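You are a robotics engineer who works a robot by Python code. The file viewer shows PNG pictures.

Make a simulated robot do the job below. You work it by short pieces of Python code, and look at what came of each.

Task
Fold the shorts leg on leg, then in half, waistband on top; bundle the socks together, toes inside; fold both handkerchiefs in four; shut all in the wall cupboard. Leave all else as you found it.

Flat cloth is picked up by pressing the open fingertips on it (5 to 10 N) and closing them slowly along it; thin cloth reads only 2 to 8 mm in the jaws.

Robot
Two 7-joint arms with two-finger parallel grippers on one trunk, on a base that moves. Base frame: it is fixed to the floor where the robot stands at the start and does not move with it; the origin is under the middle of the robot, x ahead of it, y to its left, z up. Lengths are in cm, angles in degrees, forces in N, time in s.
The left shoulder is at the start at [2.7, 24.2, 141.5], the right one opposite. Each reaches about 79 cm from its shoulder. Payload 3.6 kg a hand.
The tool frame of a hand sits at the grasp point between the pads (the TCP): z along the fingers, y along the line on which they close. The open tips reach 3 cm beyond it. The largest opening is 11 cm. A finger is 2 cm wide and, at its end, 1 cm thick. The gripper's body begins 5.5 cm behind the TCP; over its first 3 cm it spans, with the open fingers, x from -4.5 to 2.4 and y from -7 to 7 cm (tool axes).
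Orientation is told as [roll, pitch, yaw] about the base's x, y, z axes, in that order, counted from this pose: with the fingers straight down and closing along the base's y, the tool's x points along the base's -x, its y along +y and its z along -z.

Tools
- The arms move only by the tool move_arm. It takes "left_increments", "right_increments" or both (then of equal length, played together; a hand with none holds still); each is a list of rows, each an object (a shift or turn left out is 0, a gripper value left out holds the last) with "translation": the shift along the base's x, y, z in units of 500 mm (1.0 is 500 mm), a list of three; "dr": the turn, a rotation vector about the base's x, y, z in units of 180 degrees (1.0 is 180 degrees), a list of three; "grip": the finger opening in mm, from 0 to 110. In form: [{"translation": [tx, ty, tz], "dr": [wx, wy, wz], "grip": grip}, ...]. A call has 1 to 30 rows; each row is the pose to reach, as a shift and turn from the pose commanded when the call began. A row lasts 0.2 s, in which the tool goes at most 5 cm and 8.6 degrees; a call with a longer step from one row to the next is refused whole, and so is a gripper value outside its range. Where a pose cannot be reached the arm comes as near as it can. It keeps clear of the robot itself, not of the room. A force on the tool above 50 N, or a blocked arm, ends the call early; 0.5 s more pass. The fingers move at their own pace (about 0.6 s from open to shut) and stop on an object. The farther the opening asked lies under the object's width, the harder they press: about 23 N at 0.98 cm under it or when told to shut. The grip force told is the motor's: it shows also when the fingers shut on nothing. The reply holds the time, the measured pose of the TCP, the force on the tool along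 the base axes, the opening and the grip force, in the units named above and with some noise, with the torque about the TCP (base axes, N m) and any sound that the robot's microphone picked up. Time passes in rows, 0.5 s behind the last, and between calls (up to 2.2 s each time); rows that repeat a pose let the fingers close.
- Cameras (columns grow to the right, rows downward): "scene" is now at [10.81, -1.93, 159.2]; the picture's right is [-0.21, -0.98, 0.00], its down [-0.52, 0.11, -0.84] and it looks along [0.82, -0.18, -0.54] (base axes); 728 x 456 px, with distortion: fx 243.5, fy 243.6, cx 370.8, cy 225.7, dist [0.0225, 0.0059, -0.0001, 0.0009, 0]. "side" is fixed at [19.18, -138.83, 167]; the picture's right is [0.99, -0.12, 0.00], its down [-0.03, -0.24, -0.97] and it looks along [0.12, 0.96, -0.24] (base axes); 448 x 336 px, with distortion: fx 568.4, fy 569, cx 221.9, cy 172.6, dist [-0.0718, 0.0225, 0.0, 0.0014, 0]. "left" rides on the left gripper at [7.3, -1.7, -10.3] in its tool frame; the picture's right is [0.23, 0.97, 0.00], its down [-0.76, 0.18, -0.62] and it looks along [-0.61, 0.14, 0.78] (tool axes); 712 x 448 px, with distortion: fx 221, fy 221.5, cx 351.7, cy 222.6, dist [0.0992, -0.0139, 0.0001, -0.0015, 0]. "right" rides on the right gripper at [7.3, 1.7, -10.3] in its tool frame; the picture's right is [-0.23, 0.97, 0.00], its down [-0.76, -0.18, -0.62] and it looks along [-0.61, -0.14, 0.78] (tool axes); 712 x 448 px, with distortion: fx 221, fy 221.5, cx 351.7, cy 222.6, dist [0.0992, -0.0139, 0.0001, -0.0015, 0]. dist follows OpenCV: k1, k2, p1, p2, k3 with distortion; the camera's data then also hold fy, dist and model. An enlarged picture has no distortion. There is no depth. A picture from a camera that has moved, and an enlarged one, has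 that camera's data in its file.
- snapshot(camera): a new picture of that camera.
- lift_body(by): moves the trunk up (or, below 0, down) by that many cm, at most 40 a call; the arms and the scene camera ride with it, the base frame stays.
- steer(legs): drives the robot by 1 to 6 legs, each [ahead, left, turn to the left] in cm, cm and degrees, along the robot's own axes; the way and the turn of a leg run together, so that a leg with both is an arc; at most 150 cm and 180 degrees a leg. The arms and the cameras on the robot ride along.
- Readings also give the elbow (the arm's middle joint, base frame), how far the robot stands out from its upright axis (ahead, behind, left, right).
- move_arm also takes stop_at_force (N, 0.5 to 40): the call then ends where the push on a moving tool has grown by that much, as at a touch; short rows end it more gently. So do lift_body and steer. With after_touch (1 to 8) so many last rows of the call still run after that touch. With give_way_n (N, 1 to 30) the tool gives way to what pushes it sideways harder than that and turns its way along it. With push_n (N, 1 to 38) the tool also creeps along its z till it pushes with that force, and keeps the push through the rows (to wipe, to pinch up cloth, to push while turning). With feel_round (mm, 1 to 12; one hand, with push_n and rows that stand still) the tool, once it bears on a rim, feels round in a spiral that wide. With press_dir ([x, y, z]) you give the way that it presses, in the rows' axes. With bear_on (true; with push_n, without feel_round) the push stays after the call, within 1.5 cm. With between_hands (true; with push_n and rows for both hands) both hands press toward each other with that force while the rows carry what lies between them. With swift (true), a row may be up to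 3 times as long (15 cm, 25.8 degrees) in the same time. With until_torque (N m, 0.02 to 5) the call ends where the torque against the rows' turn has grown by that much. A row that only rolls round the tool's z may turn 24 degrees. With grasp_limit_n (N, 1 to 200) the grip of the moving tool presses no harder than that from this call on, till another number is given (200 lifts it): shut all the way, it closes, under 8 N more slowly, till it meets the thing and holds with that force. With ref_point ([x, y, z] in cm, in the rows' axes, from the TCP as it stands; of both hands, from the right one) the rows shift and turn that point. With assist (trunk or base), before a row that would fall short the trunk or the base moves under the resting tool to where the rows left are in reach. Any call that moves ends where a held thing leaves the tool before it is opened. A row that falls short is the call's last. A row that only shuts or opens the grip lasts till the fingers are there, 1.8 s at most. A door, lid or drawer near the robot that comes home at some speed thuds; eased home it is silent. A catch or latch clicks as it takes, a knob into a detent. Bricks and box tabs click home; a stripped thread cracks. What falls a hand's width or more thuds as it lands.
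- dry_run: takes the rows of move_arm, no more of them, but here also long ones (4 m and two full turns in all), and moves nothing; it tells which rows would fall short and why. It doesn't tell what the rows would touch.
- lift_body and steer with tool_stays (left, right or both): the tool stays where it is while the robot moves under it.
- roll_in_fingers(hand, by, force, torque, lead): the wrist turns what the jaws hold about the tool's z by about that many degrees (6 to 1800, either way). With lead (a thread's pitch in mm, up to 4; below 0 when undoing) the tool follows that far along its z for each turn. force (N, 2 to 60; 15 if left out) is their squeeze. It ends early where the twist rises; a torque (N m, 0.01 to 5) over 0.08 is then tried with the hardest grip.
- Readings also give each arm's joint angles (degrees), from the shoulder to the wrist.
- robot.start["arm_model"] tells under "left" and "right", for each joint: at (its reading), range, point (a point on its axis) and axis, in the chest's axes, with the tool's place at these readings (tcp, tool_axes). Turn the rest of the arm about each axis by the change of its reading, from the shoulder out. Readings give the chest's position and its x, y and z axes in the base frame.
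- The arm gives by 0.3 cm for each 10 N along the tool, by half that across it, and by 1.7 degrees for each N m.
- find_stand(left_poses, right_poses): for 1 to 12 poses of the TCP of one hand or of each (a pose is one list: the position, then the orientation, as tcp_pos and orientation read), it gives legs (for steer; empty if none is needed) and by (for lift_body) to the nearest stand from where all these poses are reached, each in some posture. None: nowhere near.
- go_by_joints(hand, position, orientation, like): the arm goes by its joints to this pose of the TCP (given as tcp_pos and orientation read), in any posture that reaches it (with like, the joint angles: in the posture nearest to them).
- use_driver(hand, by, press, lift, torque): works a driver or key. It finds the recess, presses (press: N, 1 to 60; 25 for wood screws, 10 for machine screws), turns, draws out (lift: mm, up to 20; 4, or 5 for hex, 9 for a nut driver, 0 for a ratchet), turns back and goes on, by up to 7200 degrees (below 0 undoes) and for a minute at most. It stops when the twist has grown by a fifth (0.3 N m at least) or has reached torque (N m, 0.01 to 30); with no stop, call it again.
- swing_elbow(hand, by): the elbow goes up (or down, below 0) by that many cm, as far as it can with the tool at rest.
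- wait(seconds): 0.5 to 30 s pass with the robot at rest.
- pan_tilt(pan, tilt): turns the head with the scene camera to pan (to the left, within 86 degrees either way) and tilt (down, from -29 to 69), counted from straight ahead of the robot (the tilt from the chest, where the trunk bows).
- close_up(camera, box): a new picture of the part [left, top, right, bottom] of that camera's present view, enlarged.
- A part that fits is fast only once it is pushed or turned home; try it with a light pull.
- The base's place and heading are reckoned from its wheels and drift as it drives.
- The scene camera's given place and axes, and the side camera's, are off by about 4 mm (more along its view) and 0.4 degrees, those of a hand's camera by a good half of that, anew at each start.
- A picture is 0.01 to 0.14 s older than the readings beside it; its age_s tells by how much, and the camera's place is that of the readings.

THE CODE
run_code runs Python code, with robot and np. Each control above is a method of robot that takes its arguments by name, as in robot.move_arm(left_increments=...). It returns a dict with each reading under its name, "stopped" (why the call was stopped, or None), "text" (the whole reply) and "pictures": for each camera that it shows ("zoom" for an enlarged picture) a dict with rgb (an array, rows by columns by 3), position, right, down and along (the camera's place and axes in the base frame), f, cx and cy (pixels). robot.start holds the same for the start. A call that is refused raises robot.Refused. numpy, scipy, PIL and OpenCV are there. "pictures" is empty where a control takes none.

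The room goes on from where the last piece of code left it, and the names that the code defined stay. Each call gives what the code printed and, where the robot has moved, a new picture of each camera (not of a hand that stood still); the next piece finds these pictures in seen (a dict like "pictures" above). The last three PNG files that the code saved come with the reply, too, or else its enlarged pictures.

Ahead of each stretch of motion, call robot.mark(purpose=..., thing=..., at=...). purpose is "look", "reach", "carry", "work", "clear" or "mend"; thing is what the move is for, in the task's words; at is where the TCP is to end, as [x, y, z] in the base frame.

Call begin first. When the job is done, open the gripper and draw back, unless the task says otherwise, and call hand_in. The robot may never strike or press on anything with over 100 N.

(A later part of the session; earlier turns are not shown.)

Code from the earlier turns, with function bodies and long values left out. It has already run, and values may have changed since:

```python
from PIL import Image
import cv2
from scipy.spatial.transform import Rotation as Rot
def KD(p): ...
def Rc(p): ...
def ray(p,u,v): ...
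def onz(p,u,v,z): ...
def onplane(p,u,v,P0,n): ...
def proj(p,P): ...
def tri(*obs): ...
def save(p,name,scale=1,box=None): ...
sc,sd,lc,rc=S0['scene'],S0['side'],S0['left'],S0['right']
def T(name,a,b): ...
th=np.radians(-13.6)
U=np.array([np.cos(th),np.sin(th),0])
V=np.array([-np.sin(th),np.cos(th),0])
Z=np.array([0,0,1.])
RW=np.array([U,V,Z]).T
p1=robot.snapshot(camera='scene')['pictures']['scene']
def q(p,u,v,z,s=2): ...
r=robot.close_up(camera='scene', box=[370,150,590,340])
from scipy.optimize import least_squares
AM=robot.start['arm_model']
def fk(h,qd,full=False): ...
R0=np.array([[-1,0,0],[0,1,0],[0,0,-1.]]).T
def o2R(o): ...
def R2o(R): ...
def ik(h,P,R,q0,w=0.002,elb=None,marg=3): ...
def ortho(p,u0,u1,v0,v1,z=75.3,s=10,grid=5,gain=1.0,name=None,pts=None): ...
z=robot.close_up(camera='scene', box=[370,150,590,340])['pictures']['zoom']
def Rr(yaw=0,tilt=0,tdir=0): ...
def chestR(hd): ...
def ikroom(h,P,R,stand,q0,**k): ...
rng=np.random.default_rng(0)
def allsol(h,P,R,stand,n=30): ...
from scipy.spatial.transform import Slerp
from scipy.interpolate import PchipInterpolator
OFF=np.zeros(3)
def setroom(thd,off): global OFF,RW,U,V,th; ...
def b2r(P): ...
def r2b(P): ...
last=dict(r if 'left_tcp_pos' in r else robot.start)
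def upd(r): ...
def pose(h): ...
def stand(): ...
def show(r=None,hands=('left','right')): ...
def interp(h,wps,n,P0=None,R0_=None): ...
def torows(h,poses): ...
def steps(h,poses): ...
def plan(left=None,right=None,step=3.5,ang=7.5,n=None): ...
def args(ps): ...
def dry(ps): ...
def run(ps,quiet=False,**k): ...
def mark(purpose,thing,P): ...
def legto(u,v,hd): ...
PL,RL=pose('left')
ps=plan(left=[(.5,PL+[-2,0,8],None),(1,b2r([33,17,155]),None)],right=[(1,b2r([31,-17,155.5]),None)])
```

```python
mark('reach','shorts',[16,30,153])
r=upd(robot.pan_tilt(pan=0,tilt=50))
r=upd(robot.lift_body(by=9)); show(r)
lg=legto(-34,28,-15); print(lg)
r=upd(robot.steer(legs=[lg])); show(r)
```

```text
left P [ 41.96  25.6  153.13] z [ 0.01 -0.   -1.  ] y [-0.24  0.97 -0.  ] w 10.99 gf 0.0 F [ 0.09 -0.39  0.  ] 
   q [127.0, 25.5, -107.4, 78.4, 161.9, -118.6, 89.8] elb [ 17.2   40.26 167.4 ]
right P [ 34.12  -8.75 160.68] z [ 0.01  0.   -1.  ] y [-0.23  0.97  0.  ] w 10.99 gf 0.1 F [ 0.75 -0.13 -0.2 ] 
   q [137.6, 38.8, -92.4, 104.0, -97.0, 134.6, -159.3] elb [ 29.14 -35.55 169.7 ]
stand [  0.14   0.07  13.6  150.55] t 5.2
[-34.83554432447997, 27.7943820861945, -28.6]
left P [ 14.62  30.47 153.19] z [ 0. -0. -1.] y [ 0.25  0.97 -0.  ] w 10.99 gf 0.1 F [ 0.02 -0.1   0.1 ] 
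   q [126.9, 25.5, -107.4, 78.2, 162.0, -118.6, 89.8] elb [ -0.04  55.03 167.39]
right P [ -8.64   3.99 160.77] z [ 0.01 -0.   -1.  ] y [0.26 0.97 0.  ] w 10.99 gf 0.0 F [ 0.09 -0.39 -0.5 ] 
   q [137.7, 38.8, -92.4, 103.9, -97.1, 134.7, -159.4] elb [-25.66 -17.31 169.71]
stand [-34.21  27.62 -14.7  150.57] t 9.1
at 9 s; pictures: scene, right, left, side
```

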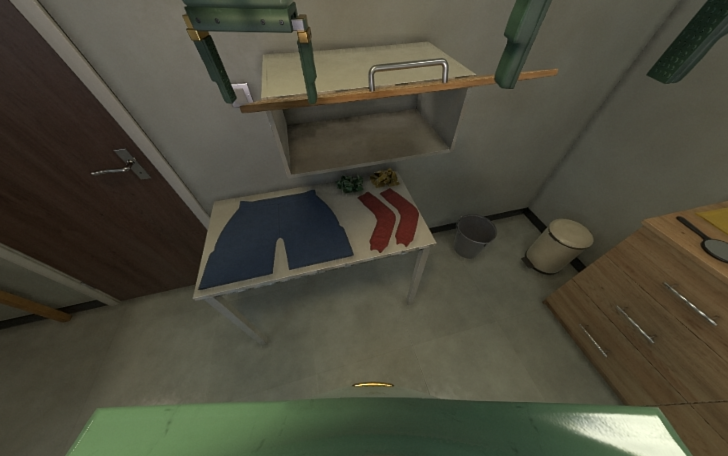

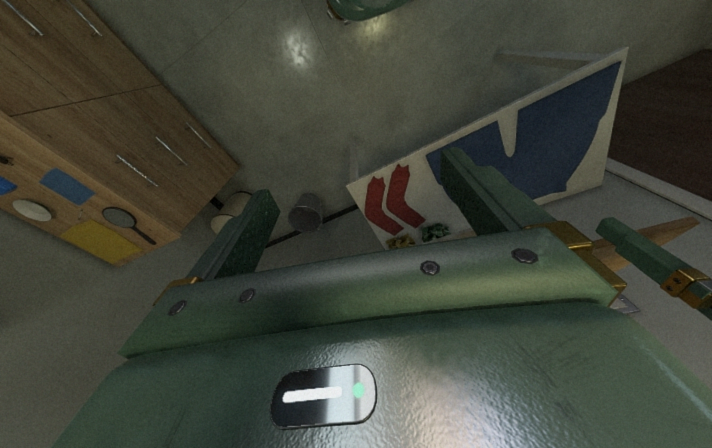

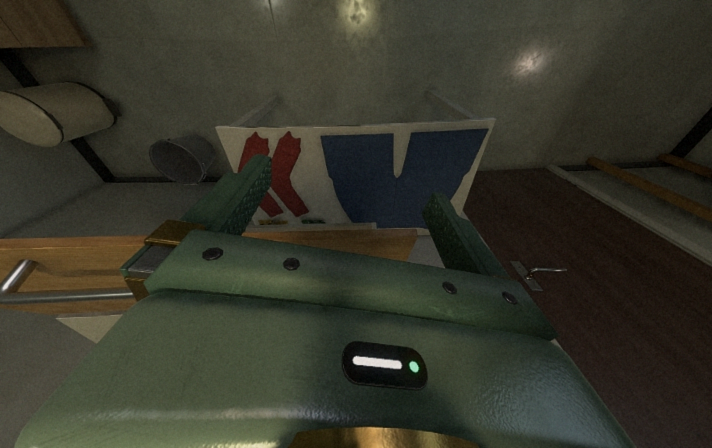

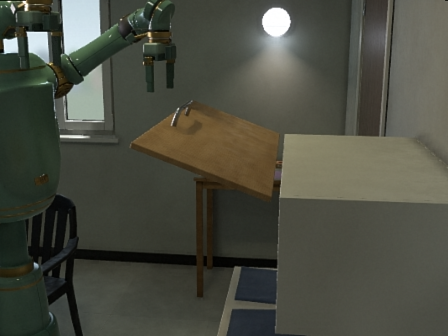

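```python
s1=dict(seen)
p=seen['scene']
z=robot.close_up(camera='scene', box=[230,30,570,200])['pictures']['zoom']; save(z,'a.png',2); zc=z
ortho(p,25,90,-25,85,s=10,gain=1.4,name='b.png')
save(seen['right'],'c.png',4,box=(300,0,440,60))
print('legs',q(p,266,345,0,1),q(p,410,303,0,1))
print('base front', [q(seen['right'],u,v,25,1) for u,v in [(330,5),(345,20),(380,14),(408,0)]], stand())
for n,(a,b) in dict(colF=(28,240),colF2=(42,270),colF3=(48,320)).items():
    print(n,b2r(onplane(seen['side'],a,b,r2b([-34.2,27.6,0]),[-0.117,-0.963,0])))
```

```text
legs [31.37 78.26  0.  ] [ 33.46 -18.48   0.  ]
base front [array([-27.33,   3.64,  25.  ]), array([-20.11,   7.39,  25.  ]), array([-14.11,  22.65,  25.  ]), array([-11.99,  35.32,  25.  ])] (np.float64(-34.21378470163126), np.float64(27.619316363560173), np.float64(-14.700000000000001), 150.57)
colF [-28.84  28.23 103.4 ]
colF2 [-25.23  28.65  93.23]
colF3 [-24.78  28.7   75.52]
at 9 s; pictures: a.png, b.png, c.png
```

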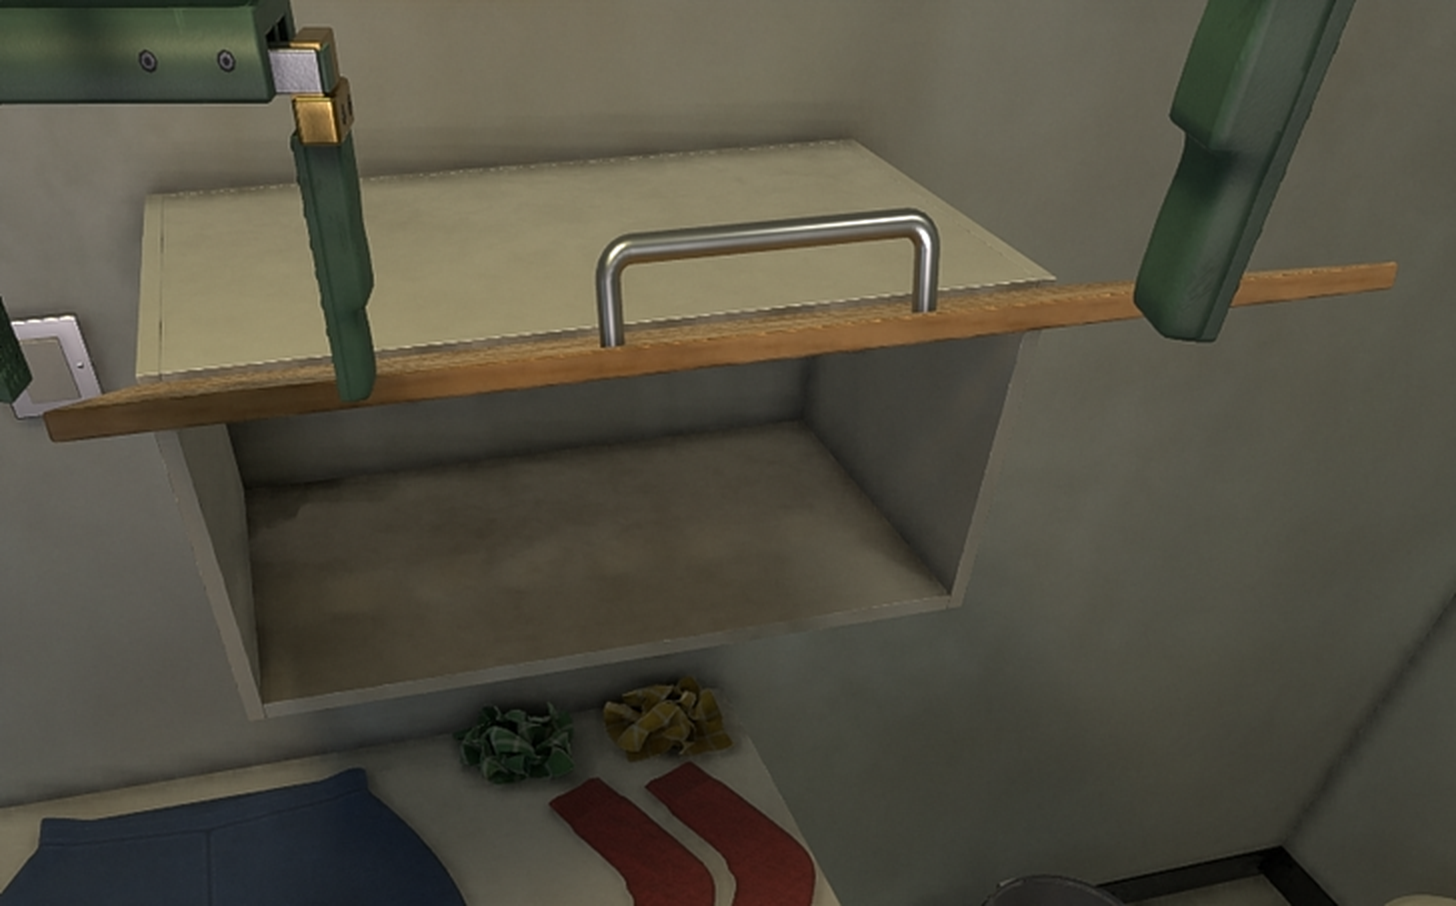

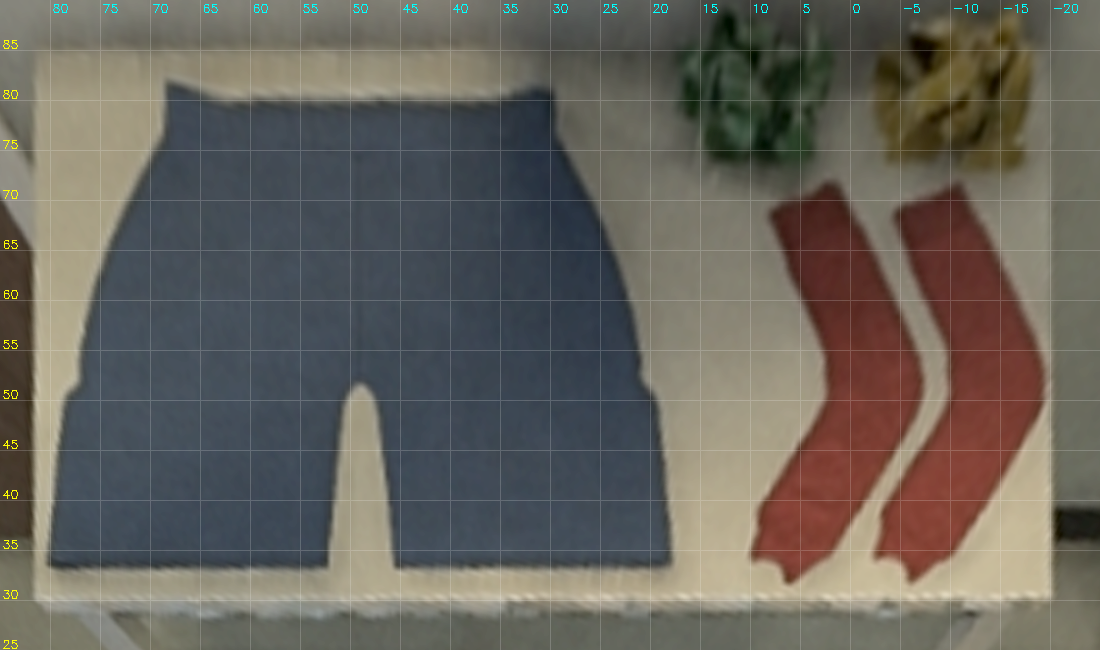

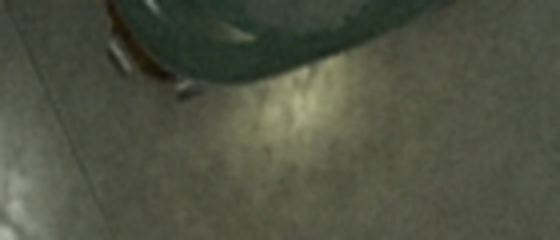

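```python
A=(11,28,-15,110.5)
qL=[50,28,-70,90,88,-100,-83]
for h,P,R in [('left',[52,48,88],Rr(180,15,0)),('left',[77,30,78],Rr(180,30,0)),('left',[77,48,92],Rr(180,30,0)),('right',[40,20,86],Rr(180)),('right',[38,19,78],Rr(180)),('right',[38,48,100],Rr(180))]:
    qq,e,pts=ikroom(h,P,R,A,qL); print(h,P,qq.round(),round(e,2),'elb',pts[3].round(),'wr',pts[5].round())
su,sv,sh,sz=stand()
def A2now(P): 
    d=np.array(P,float)-[A[0],A[1],A[3]]; return chestR(sh)@chestR(A[2]).T@d+[su,sv,sz]
PLr=A2now([52,48,88]);PRr=A2now([40,20,86]);print(PLr,PRr)
PL,RL=pose('left')
for sgn in (1,-1):
    print(sgn,ikroom('left',PL,Rr(-15+sgn*30),stand(),last['left_joint angles'])[0].round())
q1,e,pts=ikroom('right',PRr,Rr(180),stand(),qL); q0=np.array(last['right_joint angles'])
for t in np.linspace(0,1,9):
    P,R=fk('right',q0+(q1-q0)*t); print((chestR(sh)@P+[su,sv,sz]).round(),(chestR(sh)@R)[:,2])
```

```text
left [52, 48, 88] [  59.   71.  -64.  136.  101. -111.  -67.] 0.0 elb [ 38.  76. 105.] wr [ 47.  48. 106.]
left [77, 30, 78] [ 65.  20. -73.  62.  63. -81. -97.] 0.0 elb [49. 52. 98.] wr [67. 30. 94.]
left [77, 48, 92] [  67.   48.  -57.   86.   82.  -98. -105.] 0.0 elb [ 46.  66. 103.] wr [ 67.  48. 108.]
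right [40, 20, 86] [  78.   15.  -88.  116.  116. -115.  -56.] 0.0 elb [ 35.  -8. 104.] wr [ 40.  20. 105.]
right [38, 19, 78] [  62.   18.  -89.  116.  101. -117.  -59.] 0.0 elb [31. -9. 96.] wr [38. 19. 97.]
right [38, 48, 100] [115. -20. -90.  88. 138. -90. -62.] 7.48 elb [ 36.  10. 122.] wr [ 37.  39. 119.]
[  6.68  47.83 128.07] [ -5.17  19.77 126.07]
1 [ 123.   27.  -98.   80.  161. -126.  127.]
-1 [ 122.   27.  -98.   80.  161. -126.   67.]
[ -9.   4. 160.] [-0.  0. -1.]
[ -7.  12. 157.] [-0.09  0.36 -0.93]
[ -7.  22. 158.] [-0.18  0.74 -0.64]
[ -4.  28. 161.] [-0.09  0.97 -0.23]
[  3.  30. 161.] [0.22 0.97 0.02]
[  9.  29. 154.] [ 0.56  0.82 -0.11]
[ 10.  27. 142.] [ 0.63  0.59 -0.51]
[  3.  24. 132.] [ 0.36  0.31 -0.88]
[ -6.  20. 126.] [ 0. -0. -1.]
at 9 s; pictures: none, as the robot has not moved
```

```python
A=(12,38,-10,105)
su,sv,sh,sz=stand()
dR=Rot.from_euler('z',sh-A[2],degrees=True).as_matrix()
PLr=A2now([55,52,88]);PRr=A2now([40,20,86]);print(PLr,PRr)
RLr=dR@Rr(170,22,-10); RRr=dR@Rr(180)
PL,RL=pose('left')
ps=plan(left=[(.5,(PL+PLr)/2+[-3,2,1],Rr(-100,8,-10),80),(1,PLr,RLr,55)],ang=8.3)
d=dry(ps)
q1,e,pts=ikroom('right',PRr,RRr,stand(),[70,25,-80,110,100,-110,-70]); print(q1,e,pts[3])
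```

```text
[  9.79  38.05 133.57] [ -7.78   7.39 131.57]
DRY 27 left hand would fall short: row 27 (row 27: joint 3, 7 at its end (1 is at the shoulder); short by 0.2 cm and 81.0 degrees; another posture of the arm reaches the last pose; with assist the robot looks for a place from which the rows are in reach)
[  86.1    39.58  -84.64  130.92  126.88 -115.49  -60.48] 0.00050752330744739 [-17.37 -19.87 148.56]
at 9 s; pictures: scene, side
```

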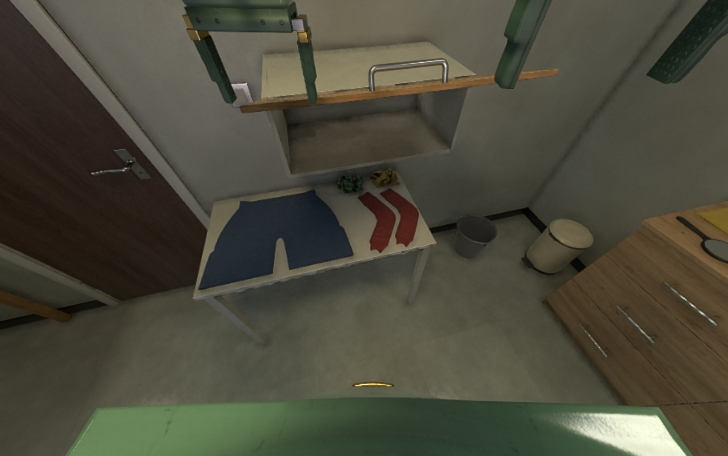

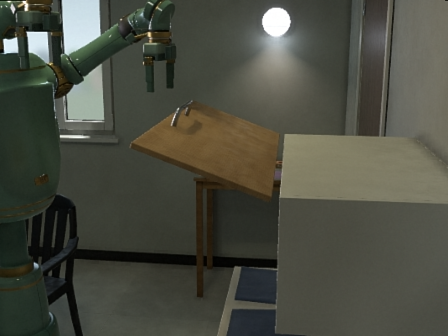

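```python
RLr=dR@Rr(182,22,-10)
ps=plan(left=[(.5,(PL+PLr)/2+[-3,2,1],Rr(-98,8,-10),80),(1,PLr,RLr,55)],ang=8.3)
d=dry(ps)
if 'short' not in d['text'] or 'no row' in d['text'].lower():
    mark('reach','shorts',PLr)
    run(ps)
    r=upd(robot.go_by_joints(hand='right',position=list(r2b(PRr)),orientation=list(R2o(RW@RRr)),like=list(q1))); show(r)
```

```text
DRY 25 every row is in reach
  > left joints allow a turn about the tool's z of: [120.0, -230.0]
left P [  9.88  37.96 133.55] z [ 0.36 -0.1  -0.93] y [-0.06 -0.99  0.08] w 5.6 gf 0.0 F [ 0.37  0.19 -0.1 ] 
   q [68.3, 51.5, -63.2, 129.2, 106.1, -122.2, -56.5] elb [ -0.59  67.44 143.68]
stand [-34.21  27.62 -14.7  150.53] t 14.6
left P [  9.85  37.97 133.56] z [ 0.36 -0.1  -0.93] y [-0.06 -1.    0.08] w 5.6 gf 0.2 F [-0.17  0.27 -0.4 ] 
   q [68.3, 51.6, -63.2, 129.3, 106.2, -122.2, -56.4] elb [ -0.6   67.56 143.71]
right P [ -7.78   7.36 131.51] z [ 0.  0. -1.] y [-0.08 -1.   -0.  ] w 10.99 gf 0.1 F [-0.24  0.15 -0.2 ] 
   q [86.3, 39.6, -85.7, 129.8, 126.4, -114.1, -62.3] elb [-17.96 -19.77 149.  ]
stand [-34.21  27.62 -14.7  150.56] t 19.9
at 20 s; pictures: scene, right, left, side
```

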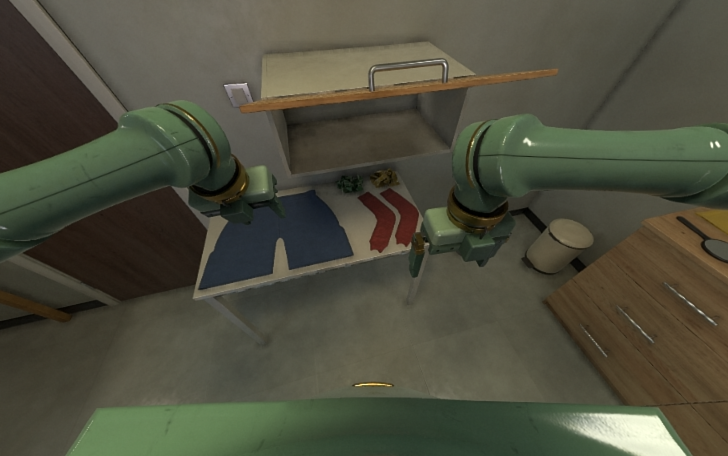

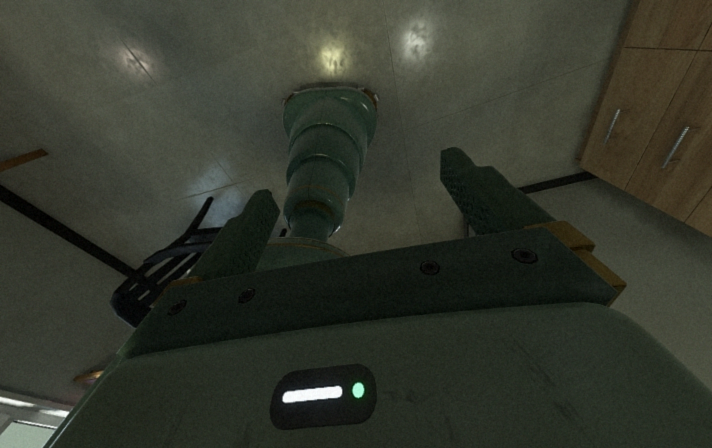

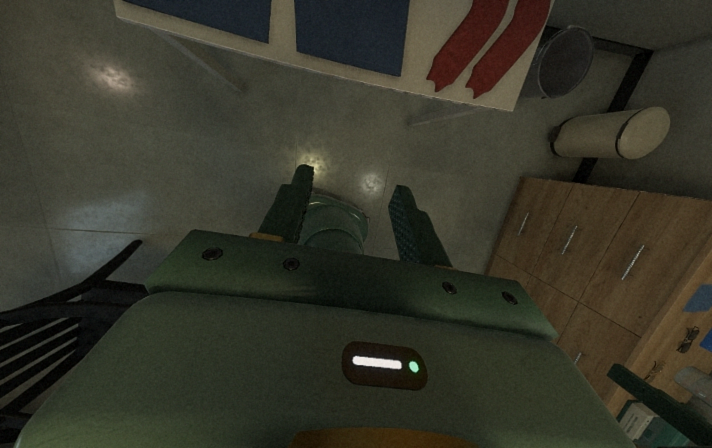

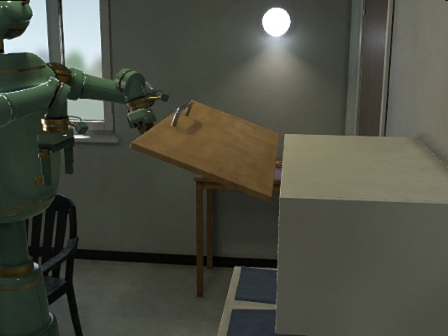

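```python
mark('reach','shorts',[55,52,88])
r=upd(robot.lift_body(by=-40)); r=upd(robot.lift_body(by=-5.5)); show(r)
lg=legto(11.5,38,-10); print(lg)
r=upd(robot.steer(legs=[lg])); show(r)
```

```text
> the right hand was carried 1.0 cm aside
left P [11.42 37.56 84.97] z [ 0.27 -0.07 -0.96] y [-0.05 -1.    0.06] w 5.6 gf 0.0 F [0.17 0.14 0.3 ] 
   q [91.9, 58.5, -76.6, 143.9, 108.2, -116.2, -46.5] elb [  7.91  67.67 100.18]
right P [-6.45  7.07 84.12] z [-0.09  0.02 -1.  ] y [-0.08 -1.   -0.01] w 10.99 gf 0.0 F [-0.34  0.12 -0.3 ] 
   q [111.6, 38.4, -97.9, 143.8, 123.6, -99.7, -54.7] elb [ -7.46 -21.96 106.09]
stand [-34.21  27.62 -14.7  105.04] t 26.5
[42.447584770508925, 19.92345148678761, 4.700000000000001]
left P [56.57 52.28 84.8 ] z [ 0.27 -0.05 -0.96] y [ 0.04 -1.    0.06] w 5.6 gf 0.0 F [ 0.37  0.19 -0.4 ] 
   q [91.7, 58.5, -76.7, 143.7, 108.1, -116.1, -46.7] elb [ 50.23  81.92 100.11]
right P [41.54 20.3  84.07] z [-0.09  0.01 -1.  ] y [ 0.01 -1.   -0.01] w 10.99 gf 0.1 F [ 0.53 -0.49 -0.3 ] 
   q [111.6, 38.4, -97.9, 143.6, 123.7, -99.8, -54.9] elb [ 43.06  -8.72 106.09]
stand [ 11.76  38.28  -9.6  105.04] t 32.5
at 33 s; pictures: scene, right, left, side
```

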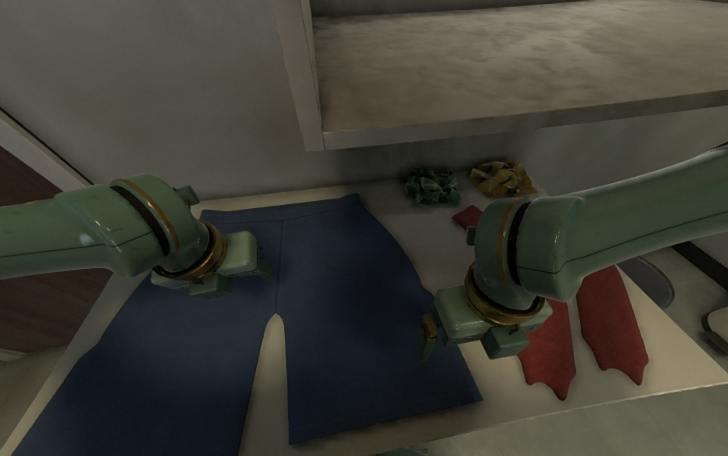

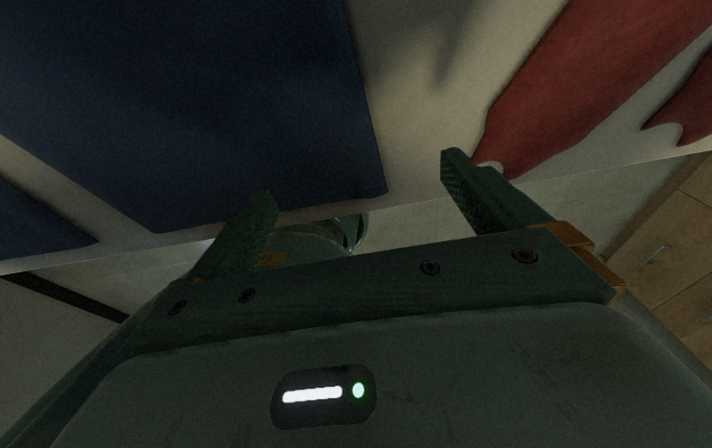

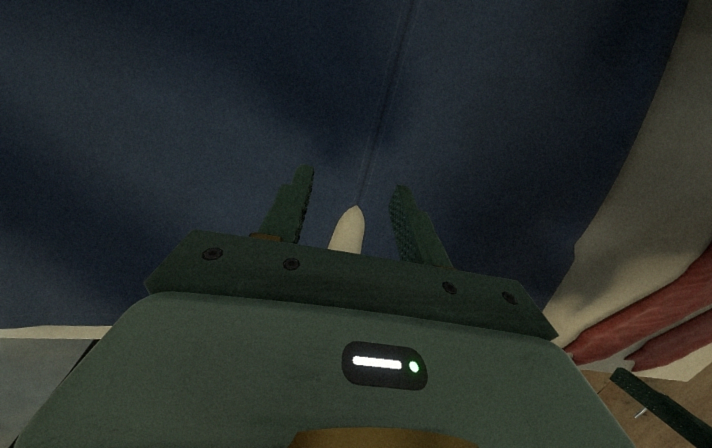

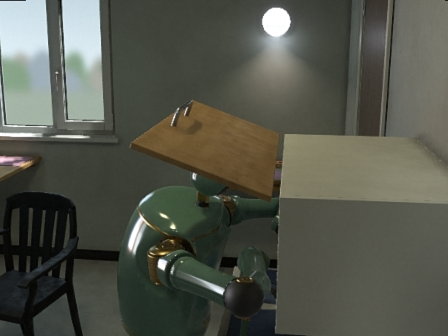

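```python
print(r['text'])
print('chest',b2r(last['chest position']),np.array(last['chest axes'])@RW)
p=seen['scene'];print('cam',b2r(p['position']))
ortho(p,25,90,-25,85,s=10,gain=1.8,name='b.png')
save(seen['side'],'a.png',3)
R_=seen['right'];L_=seen['left']
for n,o in dict(RR=[(p,482.5,399.5),(R_,386.5,192)],Rin=[(p,290,445),(R_,153,232.5)],cr=[(p,276,313),(L_,357,206)],toe=[(p,563,401),(R_,507,180)]).items():
    X,e=tri(*o);print(n,b2r(X),e)
print('cupboard corner',b2r(onz(p,306,150.5,109.4)))
```

```text
time_s: 32.5
left_tcp_pos: [67.28, 37.51, 84.8]
left_orientation: [3.5, 15.6, 169.4]
left_ft_force: [0.4, 0.1, -0.4]
left_torque: [-0.01, 0.04, 0.0]
left_width: 5.6
left_grip_force: 0.0
left_joint angles: [91.7, 58.5, -76.7, 143.7, 108.1, -116.1, -46.7]
left_elbow: [68.08, 67.81, 100.11]
right_tcp_pos: [45.15, 9.96, 84.07]
right_orientation: [-0.8, -5.2, 167.0]
right_ft_force: [0.4, -0.6, -0.3]
right_torque: [0.09, 0.06, -0.01]
right_width: 10.99
right_grip_force: 0.1
right_joint angles: [111.6, 38.4, -97.9, 143.6, 123.7, -99.8, -54.9]
right_elbow: [39.8, -18.6, 106.09]
trunk travel left (down, up): [-16.4, 59.9]
robot x, y, heading: [20.43, 34.44, -23.2]
stands out: [48.0, 32.0, 56.0, 48.0]
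chest position: [30.27, 30.38, 105.04]
chest axes: [[0.8781, -0.3757, -0.2961], [0.3932, 0.9194, -0.0004], [0.2725, -0.1161, 0.9551]]
head pan, tilt: [0.0, 50.0]
chest [ 22.28  36.65 105.04] [[ 0.94 -0.16 -0.3 ]
 [ 0.17  0.99 -0.  ]
 [ 0.29 -0.05  0.96]]
cam [ 33.96  34.68 119.38]
RR [35.09 17.76 74.27] [0.19, 0.19]
Rin [34.9  45.92 73.92] [0.23, 0.23]
cr [53.57 49.46 73.63] [0.1, 0.1]
toe [33.14  5.56 73.43] [0.08, 0.08]
cupboard corner [ 49.9  36.7 109.4]
at 33 s; pictures: b.png, a.png
```

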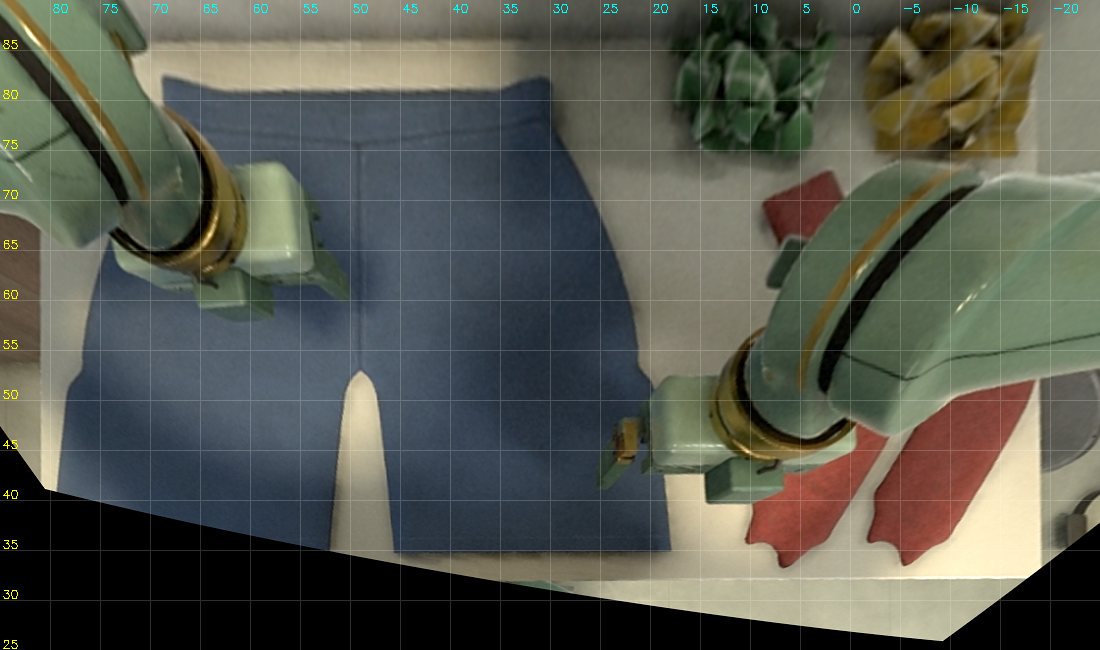

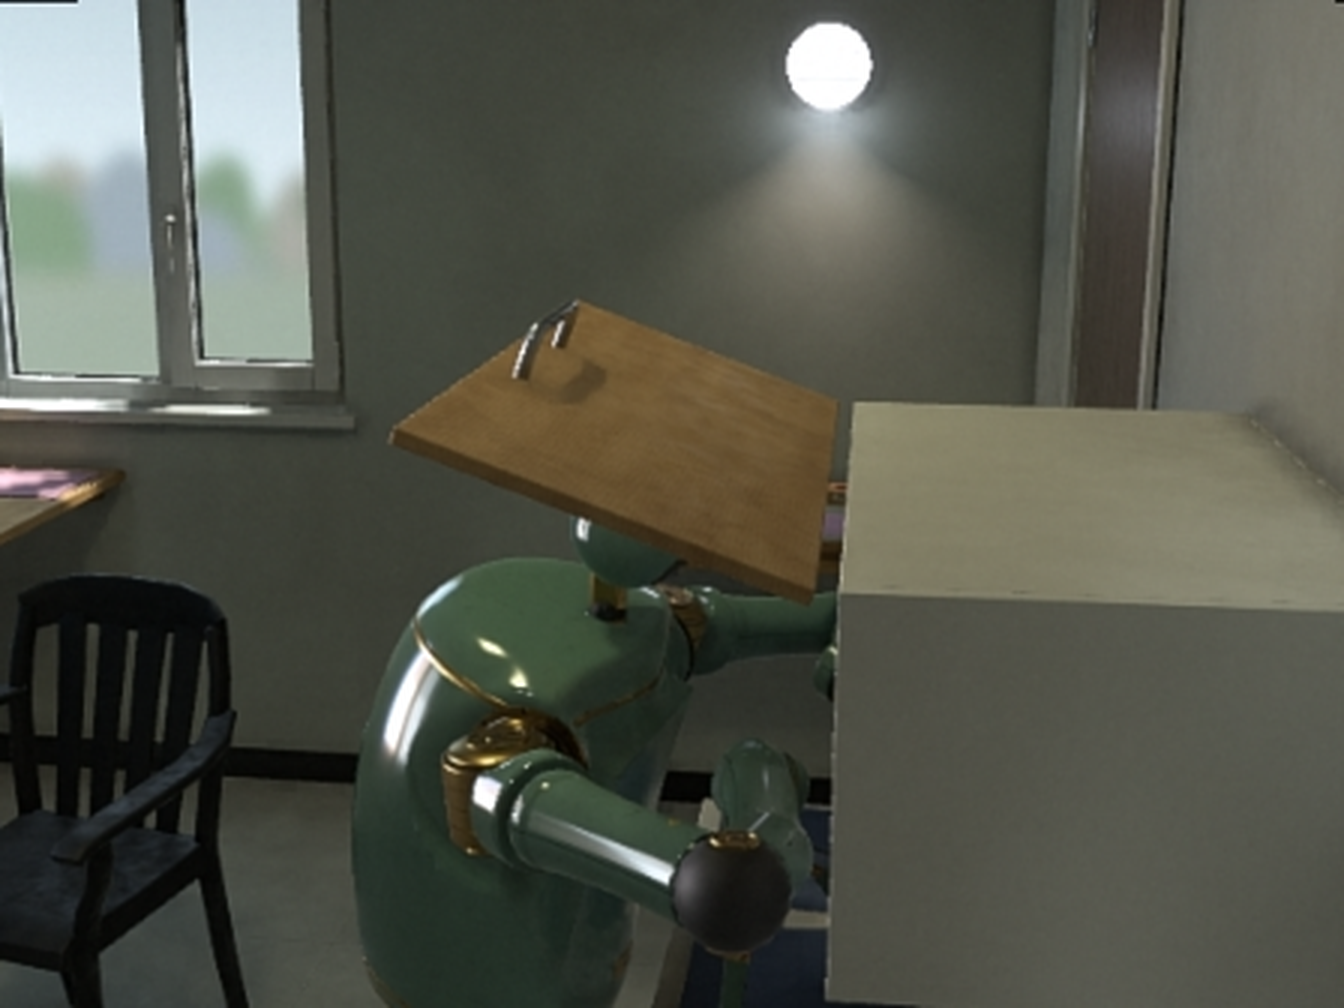

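```python
TZ=74.0
z=robot.close_up(camera='scene', box=[180,170,500,456])['pictures']['zoom']
ortho(z,28,90,8,75,z=TZ,s=14,gain=1.9,name='a.png')
def chest(): return b2r(last['chest position']), RW.T@np.array(last['chest axes']).T
def ikc(h,P,R,q0=None,ch=None,**k):
    c,C=ch or chest(); q0=last[h+'_joint angles'] if q0 is None else q0
    qq,e=ik(h,C.T@(np.array(P,float)-c),C.T@R,q0,**k); _,_,pts,_=fk(h,qq,True)
    return qq,e,pts@C.T+c
def keyrows(h,keys,sh=(0,0,0)): return torows(h,[(np.array(P,float)+sh,R,None) for P,R in keys])
Lk=[([78,31.5,80],Rr(180,28,0)),([78,31.5,77],Rr(180,28,0)),([78,38,82],Rr(180,28,0)),([78,49,90],Rr(180,25,0)),([78,60,85],Rr(180,20,0)),([78,67,78],Rr(180,20,0))]
Rk=[([38.5,19.5,80],Rr(180)),([38.5,19.5,77],Rr(180)),([39,26,87],Rr(180)),([42,40,92],Rr(180)),([44,49,91],Rr(180,8,90)),([45,55,90],Rr(180,15,90))]
for sh in ([0,0,0],[6,-2,0],[9,-4,0]):
    print(sh,robot.dry_run(left_increments=keyrows('left',Lk,sh),right_increments=keyrows('right',Rk,sh))['text'])
```

```text
[0, 0, 0] right hand would fall short: row 1, 2, 3 (row 1: joint 4 at its end (1 is at the shoulder); short by 4.9 cm and 6.0 degrees; the last pose is in reach with the trunk moved by -10.0 cm; with assist the robot looks for a place from which the rows are in reach)
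[6, -2, 0] every row is in reach
[9, -4, 0] left hand would fall short: row 2 (row 2: the arm is stretched; short by 1.0 cm and 0.0 degrees; another posture of the arm reaches the last pose; with assist the robot looks for a place from which the rows are in reach)
at 33 s; pictures: scene, side, a.png
```

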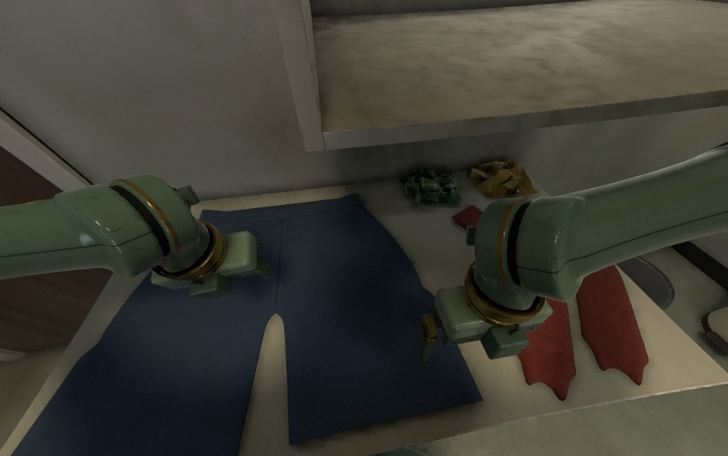

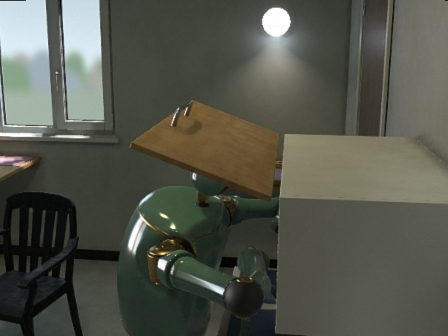

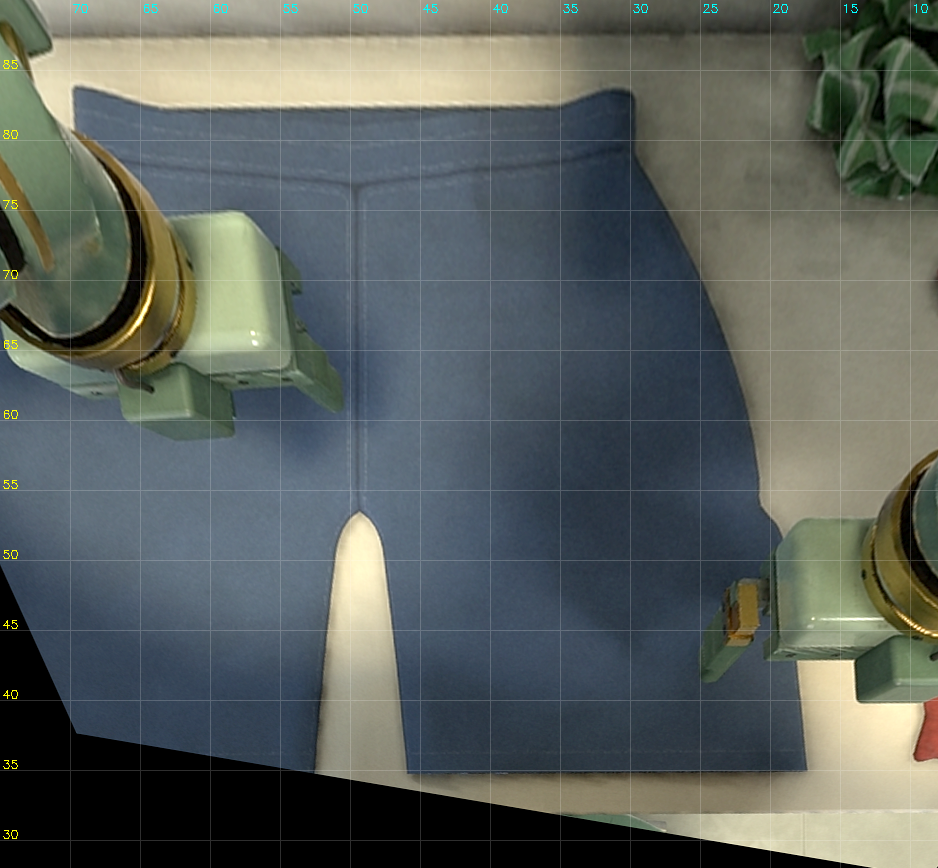

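```python
show()
def hypo(u,v,hd):
    """map a room pose as seen from a hypothetical stand into the equivalent pose from the present stand"""
    su,sv,sh,_=stand(); D=Rot.from_euler('z',sh-hd,degrees=True).as_matrix()
    return lambda P,R:(D@(np.array(P,float)-[u,v,0])+[su,sv,0],D@R)
def dryk(left=None,right=None,at=None):
    f=hypo(*at) if at else (lambda P,R:(np.array(P,float),R))
    a={h+'_increments':torows(h,[f(P,R)+(None,) for P,R in k]) for h,k in (('left',left),('right',right)) if k}
    t=robot.dry_run(**a)['text']; print(at,t); return t
def hchest(u,v,hd):
    c,C=chest(); su,sv,sh,_=stand(); D=Rot.from_euler('z',hd-sh,degrees=True).as_matrix()
    return D@(c-[su,sv,0])+[u,v,0],D@C
Lk=[([78,30.3,80],Rr(-75)),([78,30.3,77],Rr(-75)),([74.2,29.3,77],Rr(-75)),([74.2,34,81],Rr(-80,15,-90)),([74.2,42,86],Rr(-88,27,-90)),([74.2,51,88],Rr(-95,36,-90)),([74.3,61,85],Rr(-100,42,-95)),([74.5,68.5,78.5],Rr(-105,45,-105))]
Rk=[([40,18.8,80],Rr(93,22,93)),([40,18.8,77],Rr(93,22,93)),([44,19,77],Rr(93,22,93)),([43.5,25,82],Rr(92,24,90)),([43.5,34,83],Rr(90,26,90)),([45,42,83],Rr(90,28,90)),([47.5,48,83.5],Rr(90,28,90)),([50,53,84],Rr(90,28,90))]
for at in [(10,38.6,-20),(9,40,-19)]:
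    dryk(Lk,Rk,at)
ch=hchest(9,40,-19);print(ch[0])
for h,K in (('left',Lk),('right',Rk)):
    qq=np.array(last[h+'_joint angles']);qq[6]+=90
    for P,R in K:
        qq,e,pts=ikc(h,P,R,qq,ch);print(h,P,qq.round(),round(e,1),'elb',pts[3].round(),'wr',pts[5].round())
```

```text
left P [56.57 52.28 84.8 ] z [ 0.27 -0.05 -0.96] y [ 0.04 -1.    0.06] w 5.6 gf 0.0 F [ 0.37  0.19 -0.4 ] 
   q [91.7, 58.5, -76.7, 143.7, 108.1, -116.1, -46.7] elb [ 50.23  81.92 100.11]
right P [41.54 20.3  84.07] z [-0.09  0.01 -1.  ] y [ 0.01 -1.   -0.01] w 10.99 gf 0.1 F [ 0.53 -0.49 -0.3 ] 
   q [111.6, 38.4, -97.9, 143.6, 123.7, -99.8, -54.9] elb [ 43.06  -8.72 106.09]
stand [ 11.76  38.28  -9.6  105.04] t 32.5
(10, 38.6, -20) every row is in reach
(9, 40, -19) every row is in reach
[ 19.11  36.67 105.04]
left [78, 30.3, 80] [  95.   11.  -74.   48.  109. -113.   16.] 0.0 elb [59. 52. 99.] wr [78. 30. 99.]
left [78, 30.3, 77] [  93.   10.  -74.   45.  105. -108.   12.] 0.0 elb [58. 52. 97.] wr [78. 30. 96.]
left [74.2, 29.3, 77] [  91.   14.  -76.   60.  108. -110.   24.] 0.0 elb [59. 54. 97.] wr [74. 29. 96.]
left [74.2, 34, 81] [  87.   31.  -67.   79.  110. -103.   15.] 0.0 elb [59. 63. 96.] wr [74. 39. 99.]
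left [74.2, 42, 86] [ 82.  47. -56.  91. 119. -99.  -1.] 0.0 elb [56. 72. 96.] wr [ 74.  51. 103.]
left [74.2, 51, 88] [ 74.  62. -46.  93. 130. -95. -23.] 0.0 elb [52. 79. 97.] wr [ 74.  62. 103.]
left [74.3, 61, 85] [ 63.  70. -40.  82. 145. -98. -48.] 0.0 elb [48. 83. 97.] wr [75. 74. 99.]
left [74.5, 68.5, 78.5] [  62.   64.  -41.   57.  154. -116.  -62.] 0.0 elb [49. 81. 95.] wr [78. 81. 92.]
right [40, 18.8, 80] [ 93.  48. -90. 135. 108. -82.  -3.] 0.0 elb [ 27. -14.  99.] wr [40. 12. 98.]
right [40, 18.8, 77] [ 88.  48. -91. 134. 103. -80.  -5.] 0.0 elb [ 27. -14.  97.] wr [40. 12. 95.]
right [44, 19, 77] [ 89.  43. -90. 125. 107. -81.  -9.] 0.0 elb [ 29. -13.  97.] wr [44. 12. 95.]
right [43.5, 25, 82] [ 96.  34. -89. 129. 109. -81.   5.] 0.0 elb [ 33. -10.  99.] wr [43. 17. 99.]
right [43.5, 34, 83] [ 97.  18. -90. 124. 104. -79.  20.] 0.0 elb [39. -3. 99.] wr [ 43.  26. 100.]
right [45, 42, 83] [ 96.   3. -90. 113. 101. -78.  23.] 0.0 elb [42.  4. 98.] wr [ 45.  33. 100.]
right [47.5, 48, 83.5] [ 96.  -8. -89.  99. 103. -78.  20.] 0.0 elb [44. 10. 99.] wr [ 47.  39. 100.]
right [50, 53, 84] [ 96. -18. -88.  85. 105. -79.  15.] 0.0 elb [44. 16. 99.] wr [ 50.  44. 101.]
at 33 s; pictures: scene, side
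```

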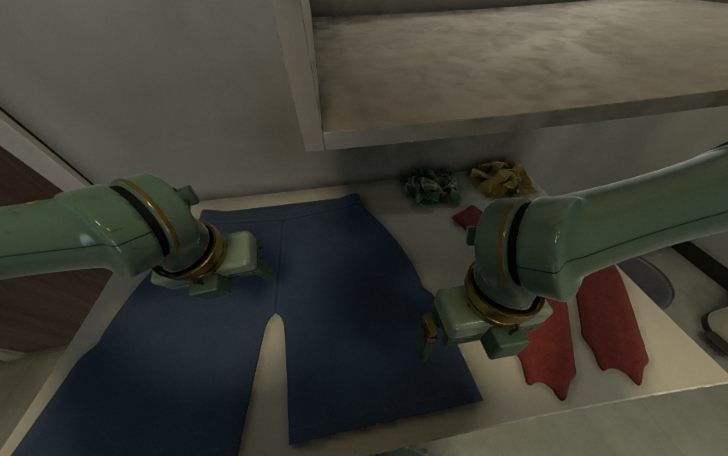

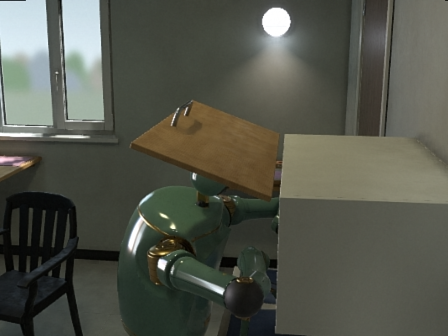

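```python
mark('reach','shorts',[78,30.3,80])
r=upd(robot.steer(legs=[legto(9,40,-19)])); show(r)
ps=plan(left=[(.5,[69,44,81],Rr(-135,8,0),70),(1,[78,30.3,80],Rr(-75),80)],right=[(1,[40,18.8,80],Rr(93,22,93),80)])
d=dry(ps)
if 'every row' in d['text']: run(ps)
```

```text
left P [55.52 46.51 84.78] z [ 0.26 -0.09 -0.96] y [-0.13 -0.99  0.06] w 5.6 gf 0.0 F [0.51 0.02 0.1 ] 
   q [91.7, 58.5, -76.7, 143.7, 108.1, -116.2, -46.7] elb [ 54.06  76.76 100.09]
right P [35.48 17.41 84.06] z [-0.09  0.03 -1.  ] y [-0.15 -0.99 -0.01] w 10.99 gf 0.1 F [ 0.17 -0.27 -0.2 ] 
   q [111.6, 38.4, -97.9, 143.7, 123.6, -99.8, -54.9] elb [ 32.2  -11.45 106.09]
stand [  9.01  39.96 -19.   105.01] t 33.7
DRY 19 every row is in reach
  > left joints allow a turn about the tool's z of: [190.0, -180.0]
  > right joints allow a turn about the tool's z of: [180.0, -170.0]
left P [77.87 30.26 80.04] z [-0.  0. -1.] y [ 0.97  0.26 -0.  ] w 7.91 gf 0.1 F [ 0.12 -0.07 -0.3 ] 
   q [98.6, 11.4, -82.3, 47.8, 114.3, -108.1, 14.5] elb [ 58.9   52.11 100.19]
right P [39.93 18.79 80.06] z [-0.02  0.37 -0.93] y [-1.   -0.05  0.  ] w 8.01 gf 0.0 F [-0.07 -0.12 -0.2 ] 
   q [102.2, 47.4, -100.2, 135.7, 107.5, -73.9, -4.6] elb [ 28.03 -14.21 102.  ]
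stand [  9.01  39.94 -19.   105.02] t 38.5
at 39 s; pictures: scene, right, left, side
```

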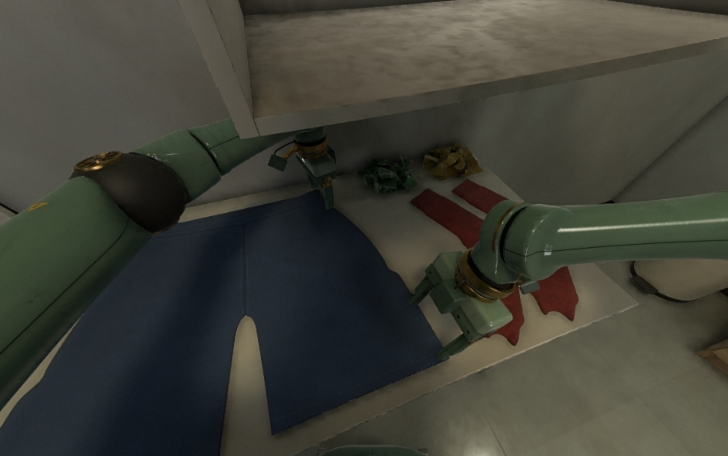

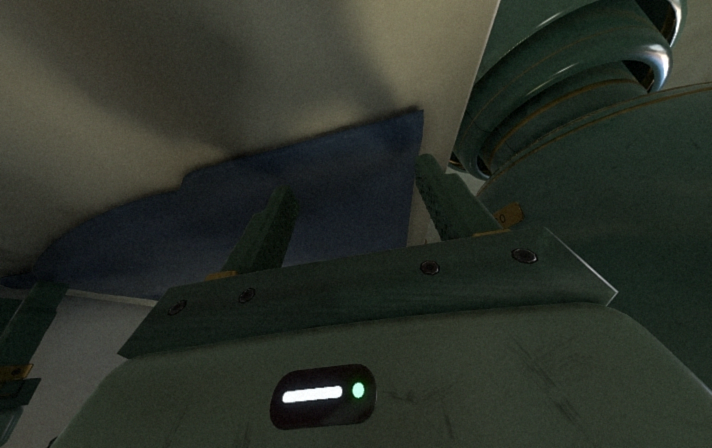

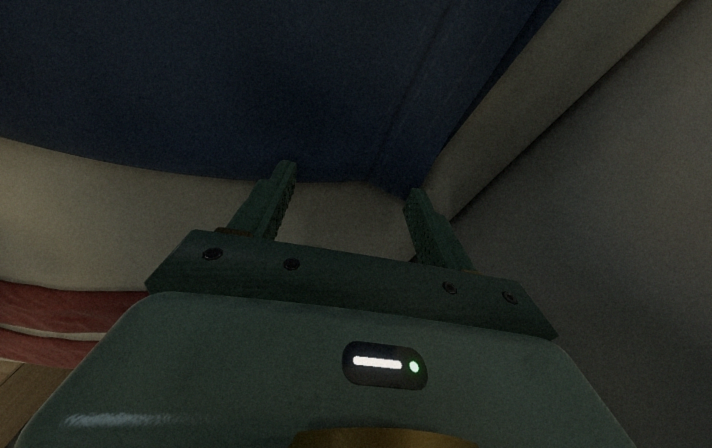

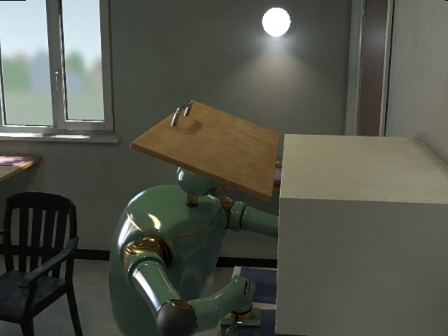

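```python
def tips(h,P=None,R=None,w=None):
    P0,R0_=pose(h); P=P0 if P is None else np.array(P,float); R=R0_ if R is None else R; w=last[h+'_width'] if w is None else w
    return [P+R@np.array([x,s*(w/2+y),3]) for s in (1,-1) for x in (-1,1) for y in (0,1)]
ortho(seen['right'],28,58,8,36,z=TZ+.2,s=25,gain=2.5,name='a.png',pts=tips('right'),grid=2)
ortho(seen['left'],64,90,20,46,z=TZ+.2,s=25,gain=3.5,name='b.png',pts=tips('left'),grid=2)
z=robot.close_up(camera='scene', box=[200,150,500,456])['pictures']['zoom']
ortho(z,28,90,8,60,z=TZ+.2,s=14,gain=2,name='c.png')
```

```text
at 39 s; pictures: a.png, b.png, c.png
```

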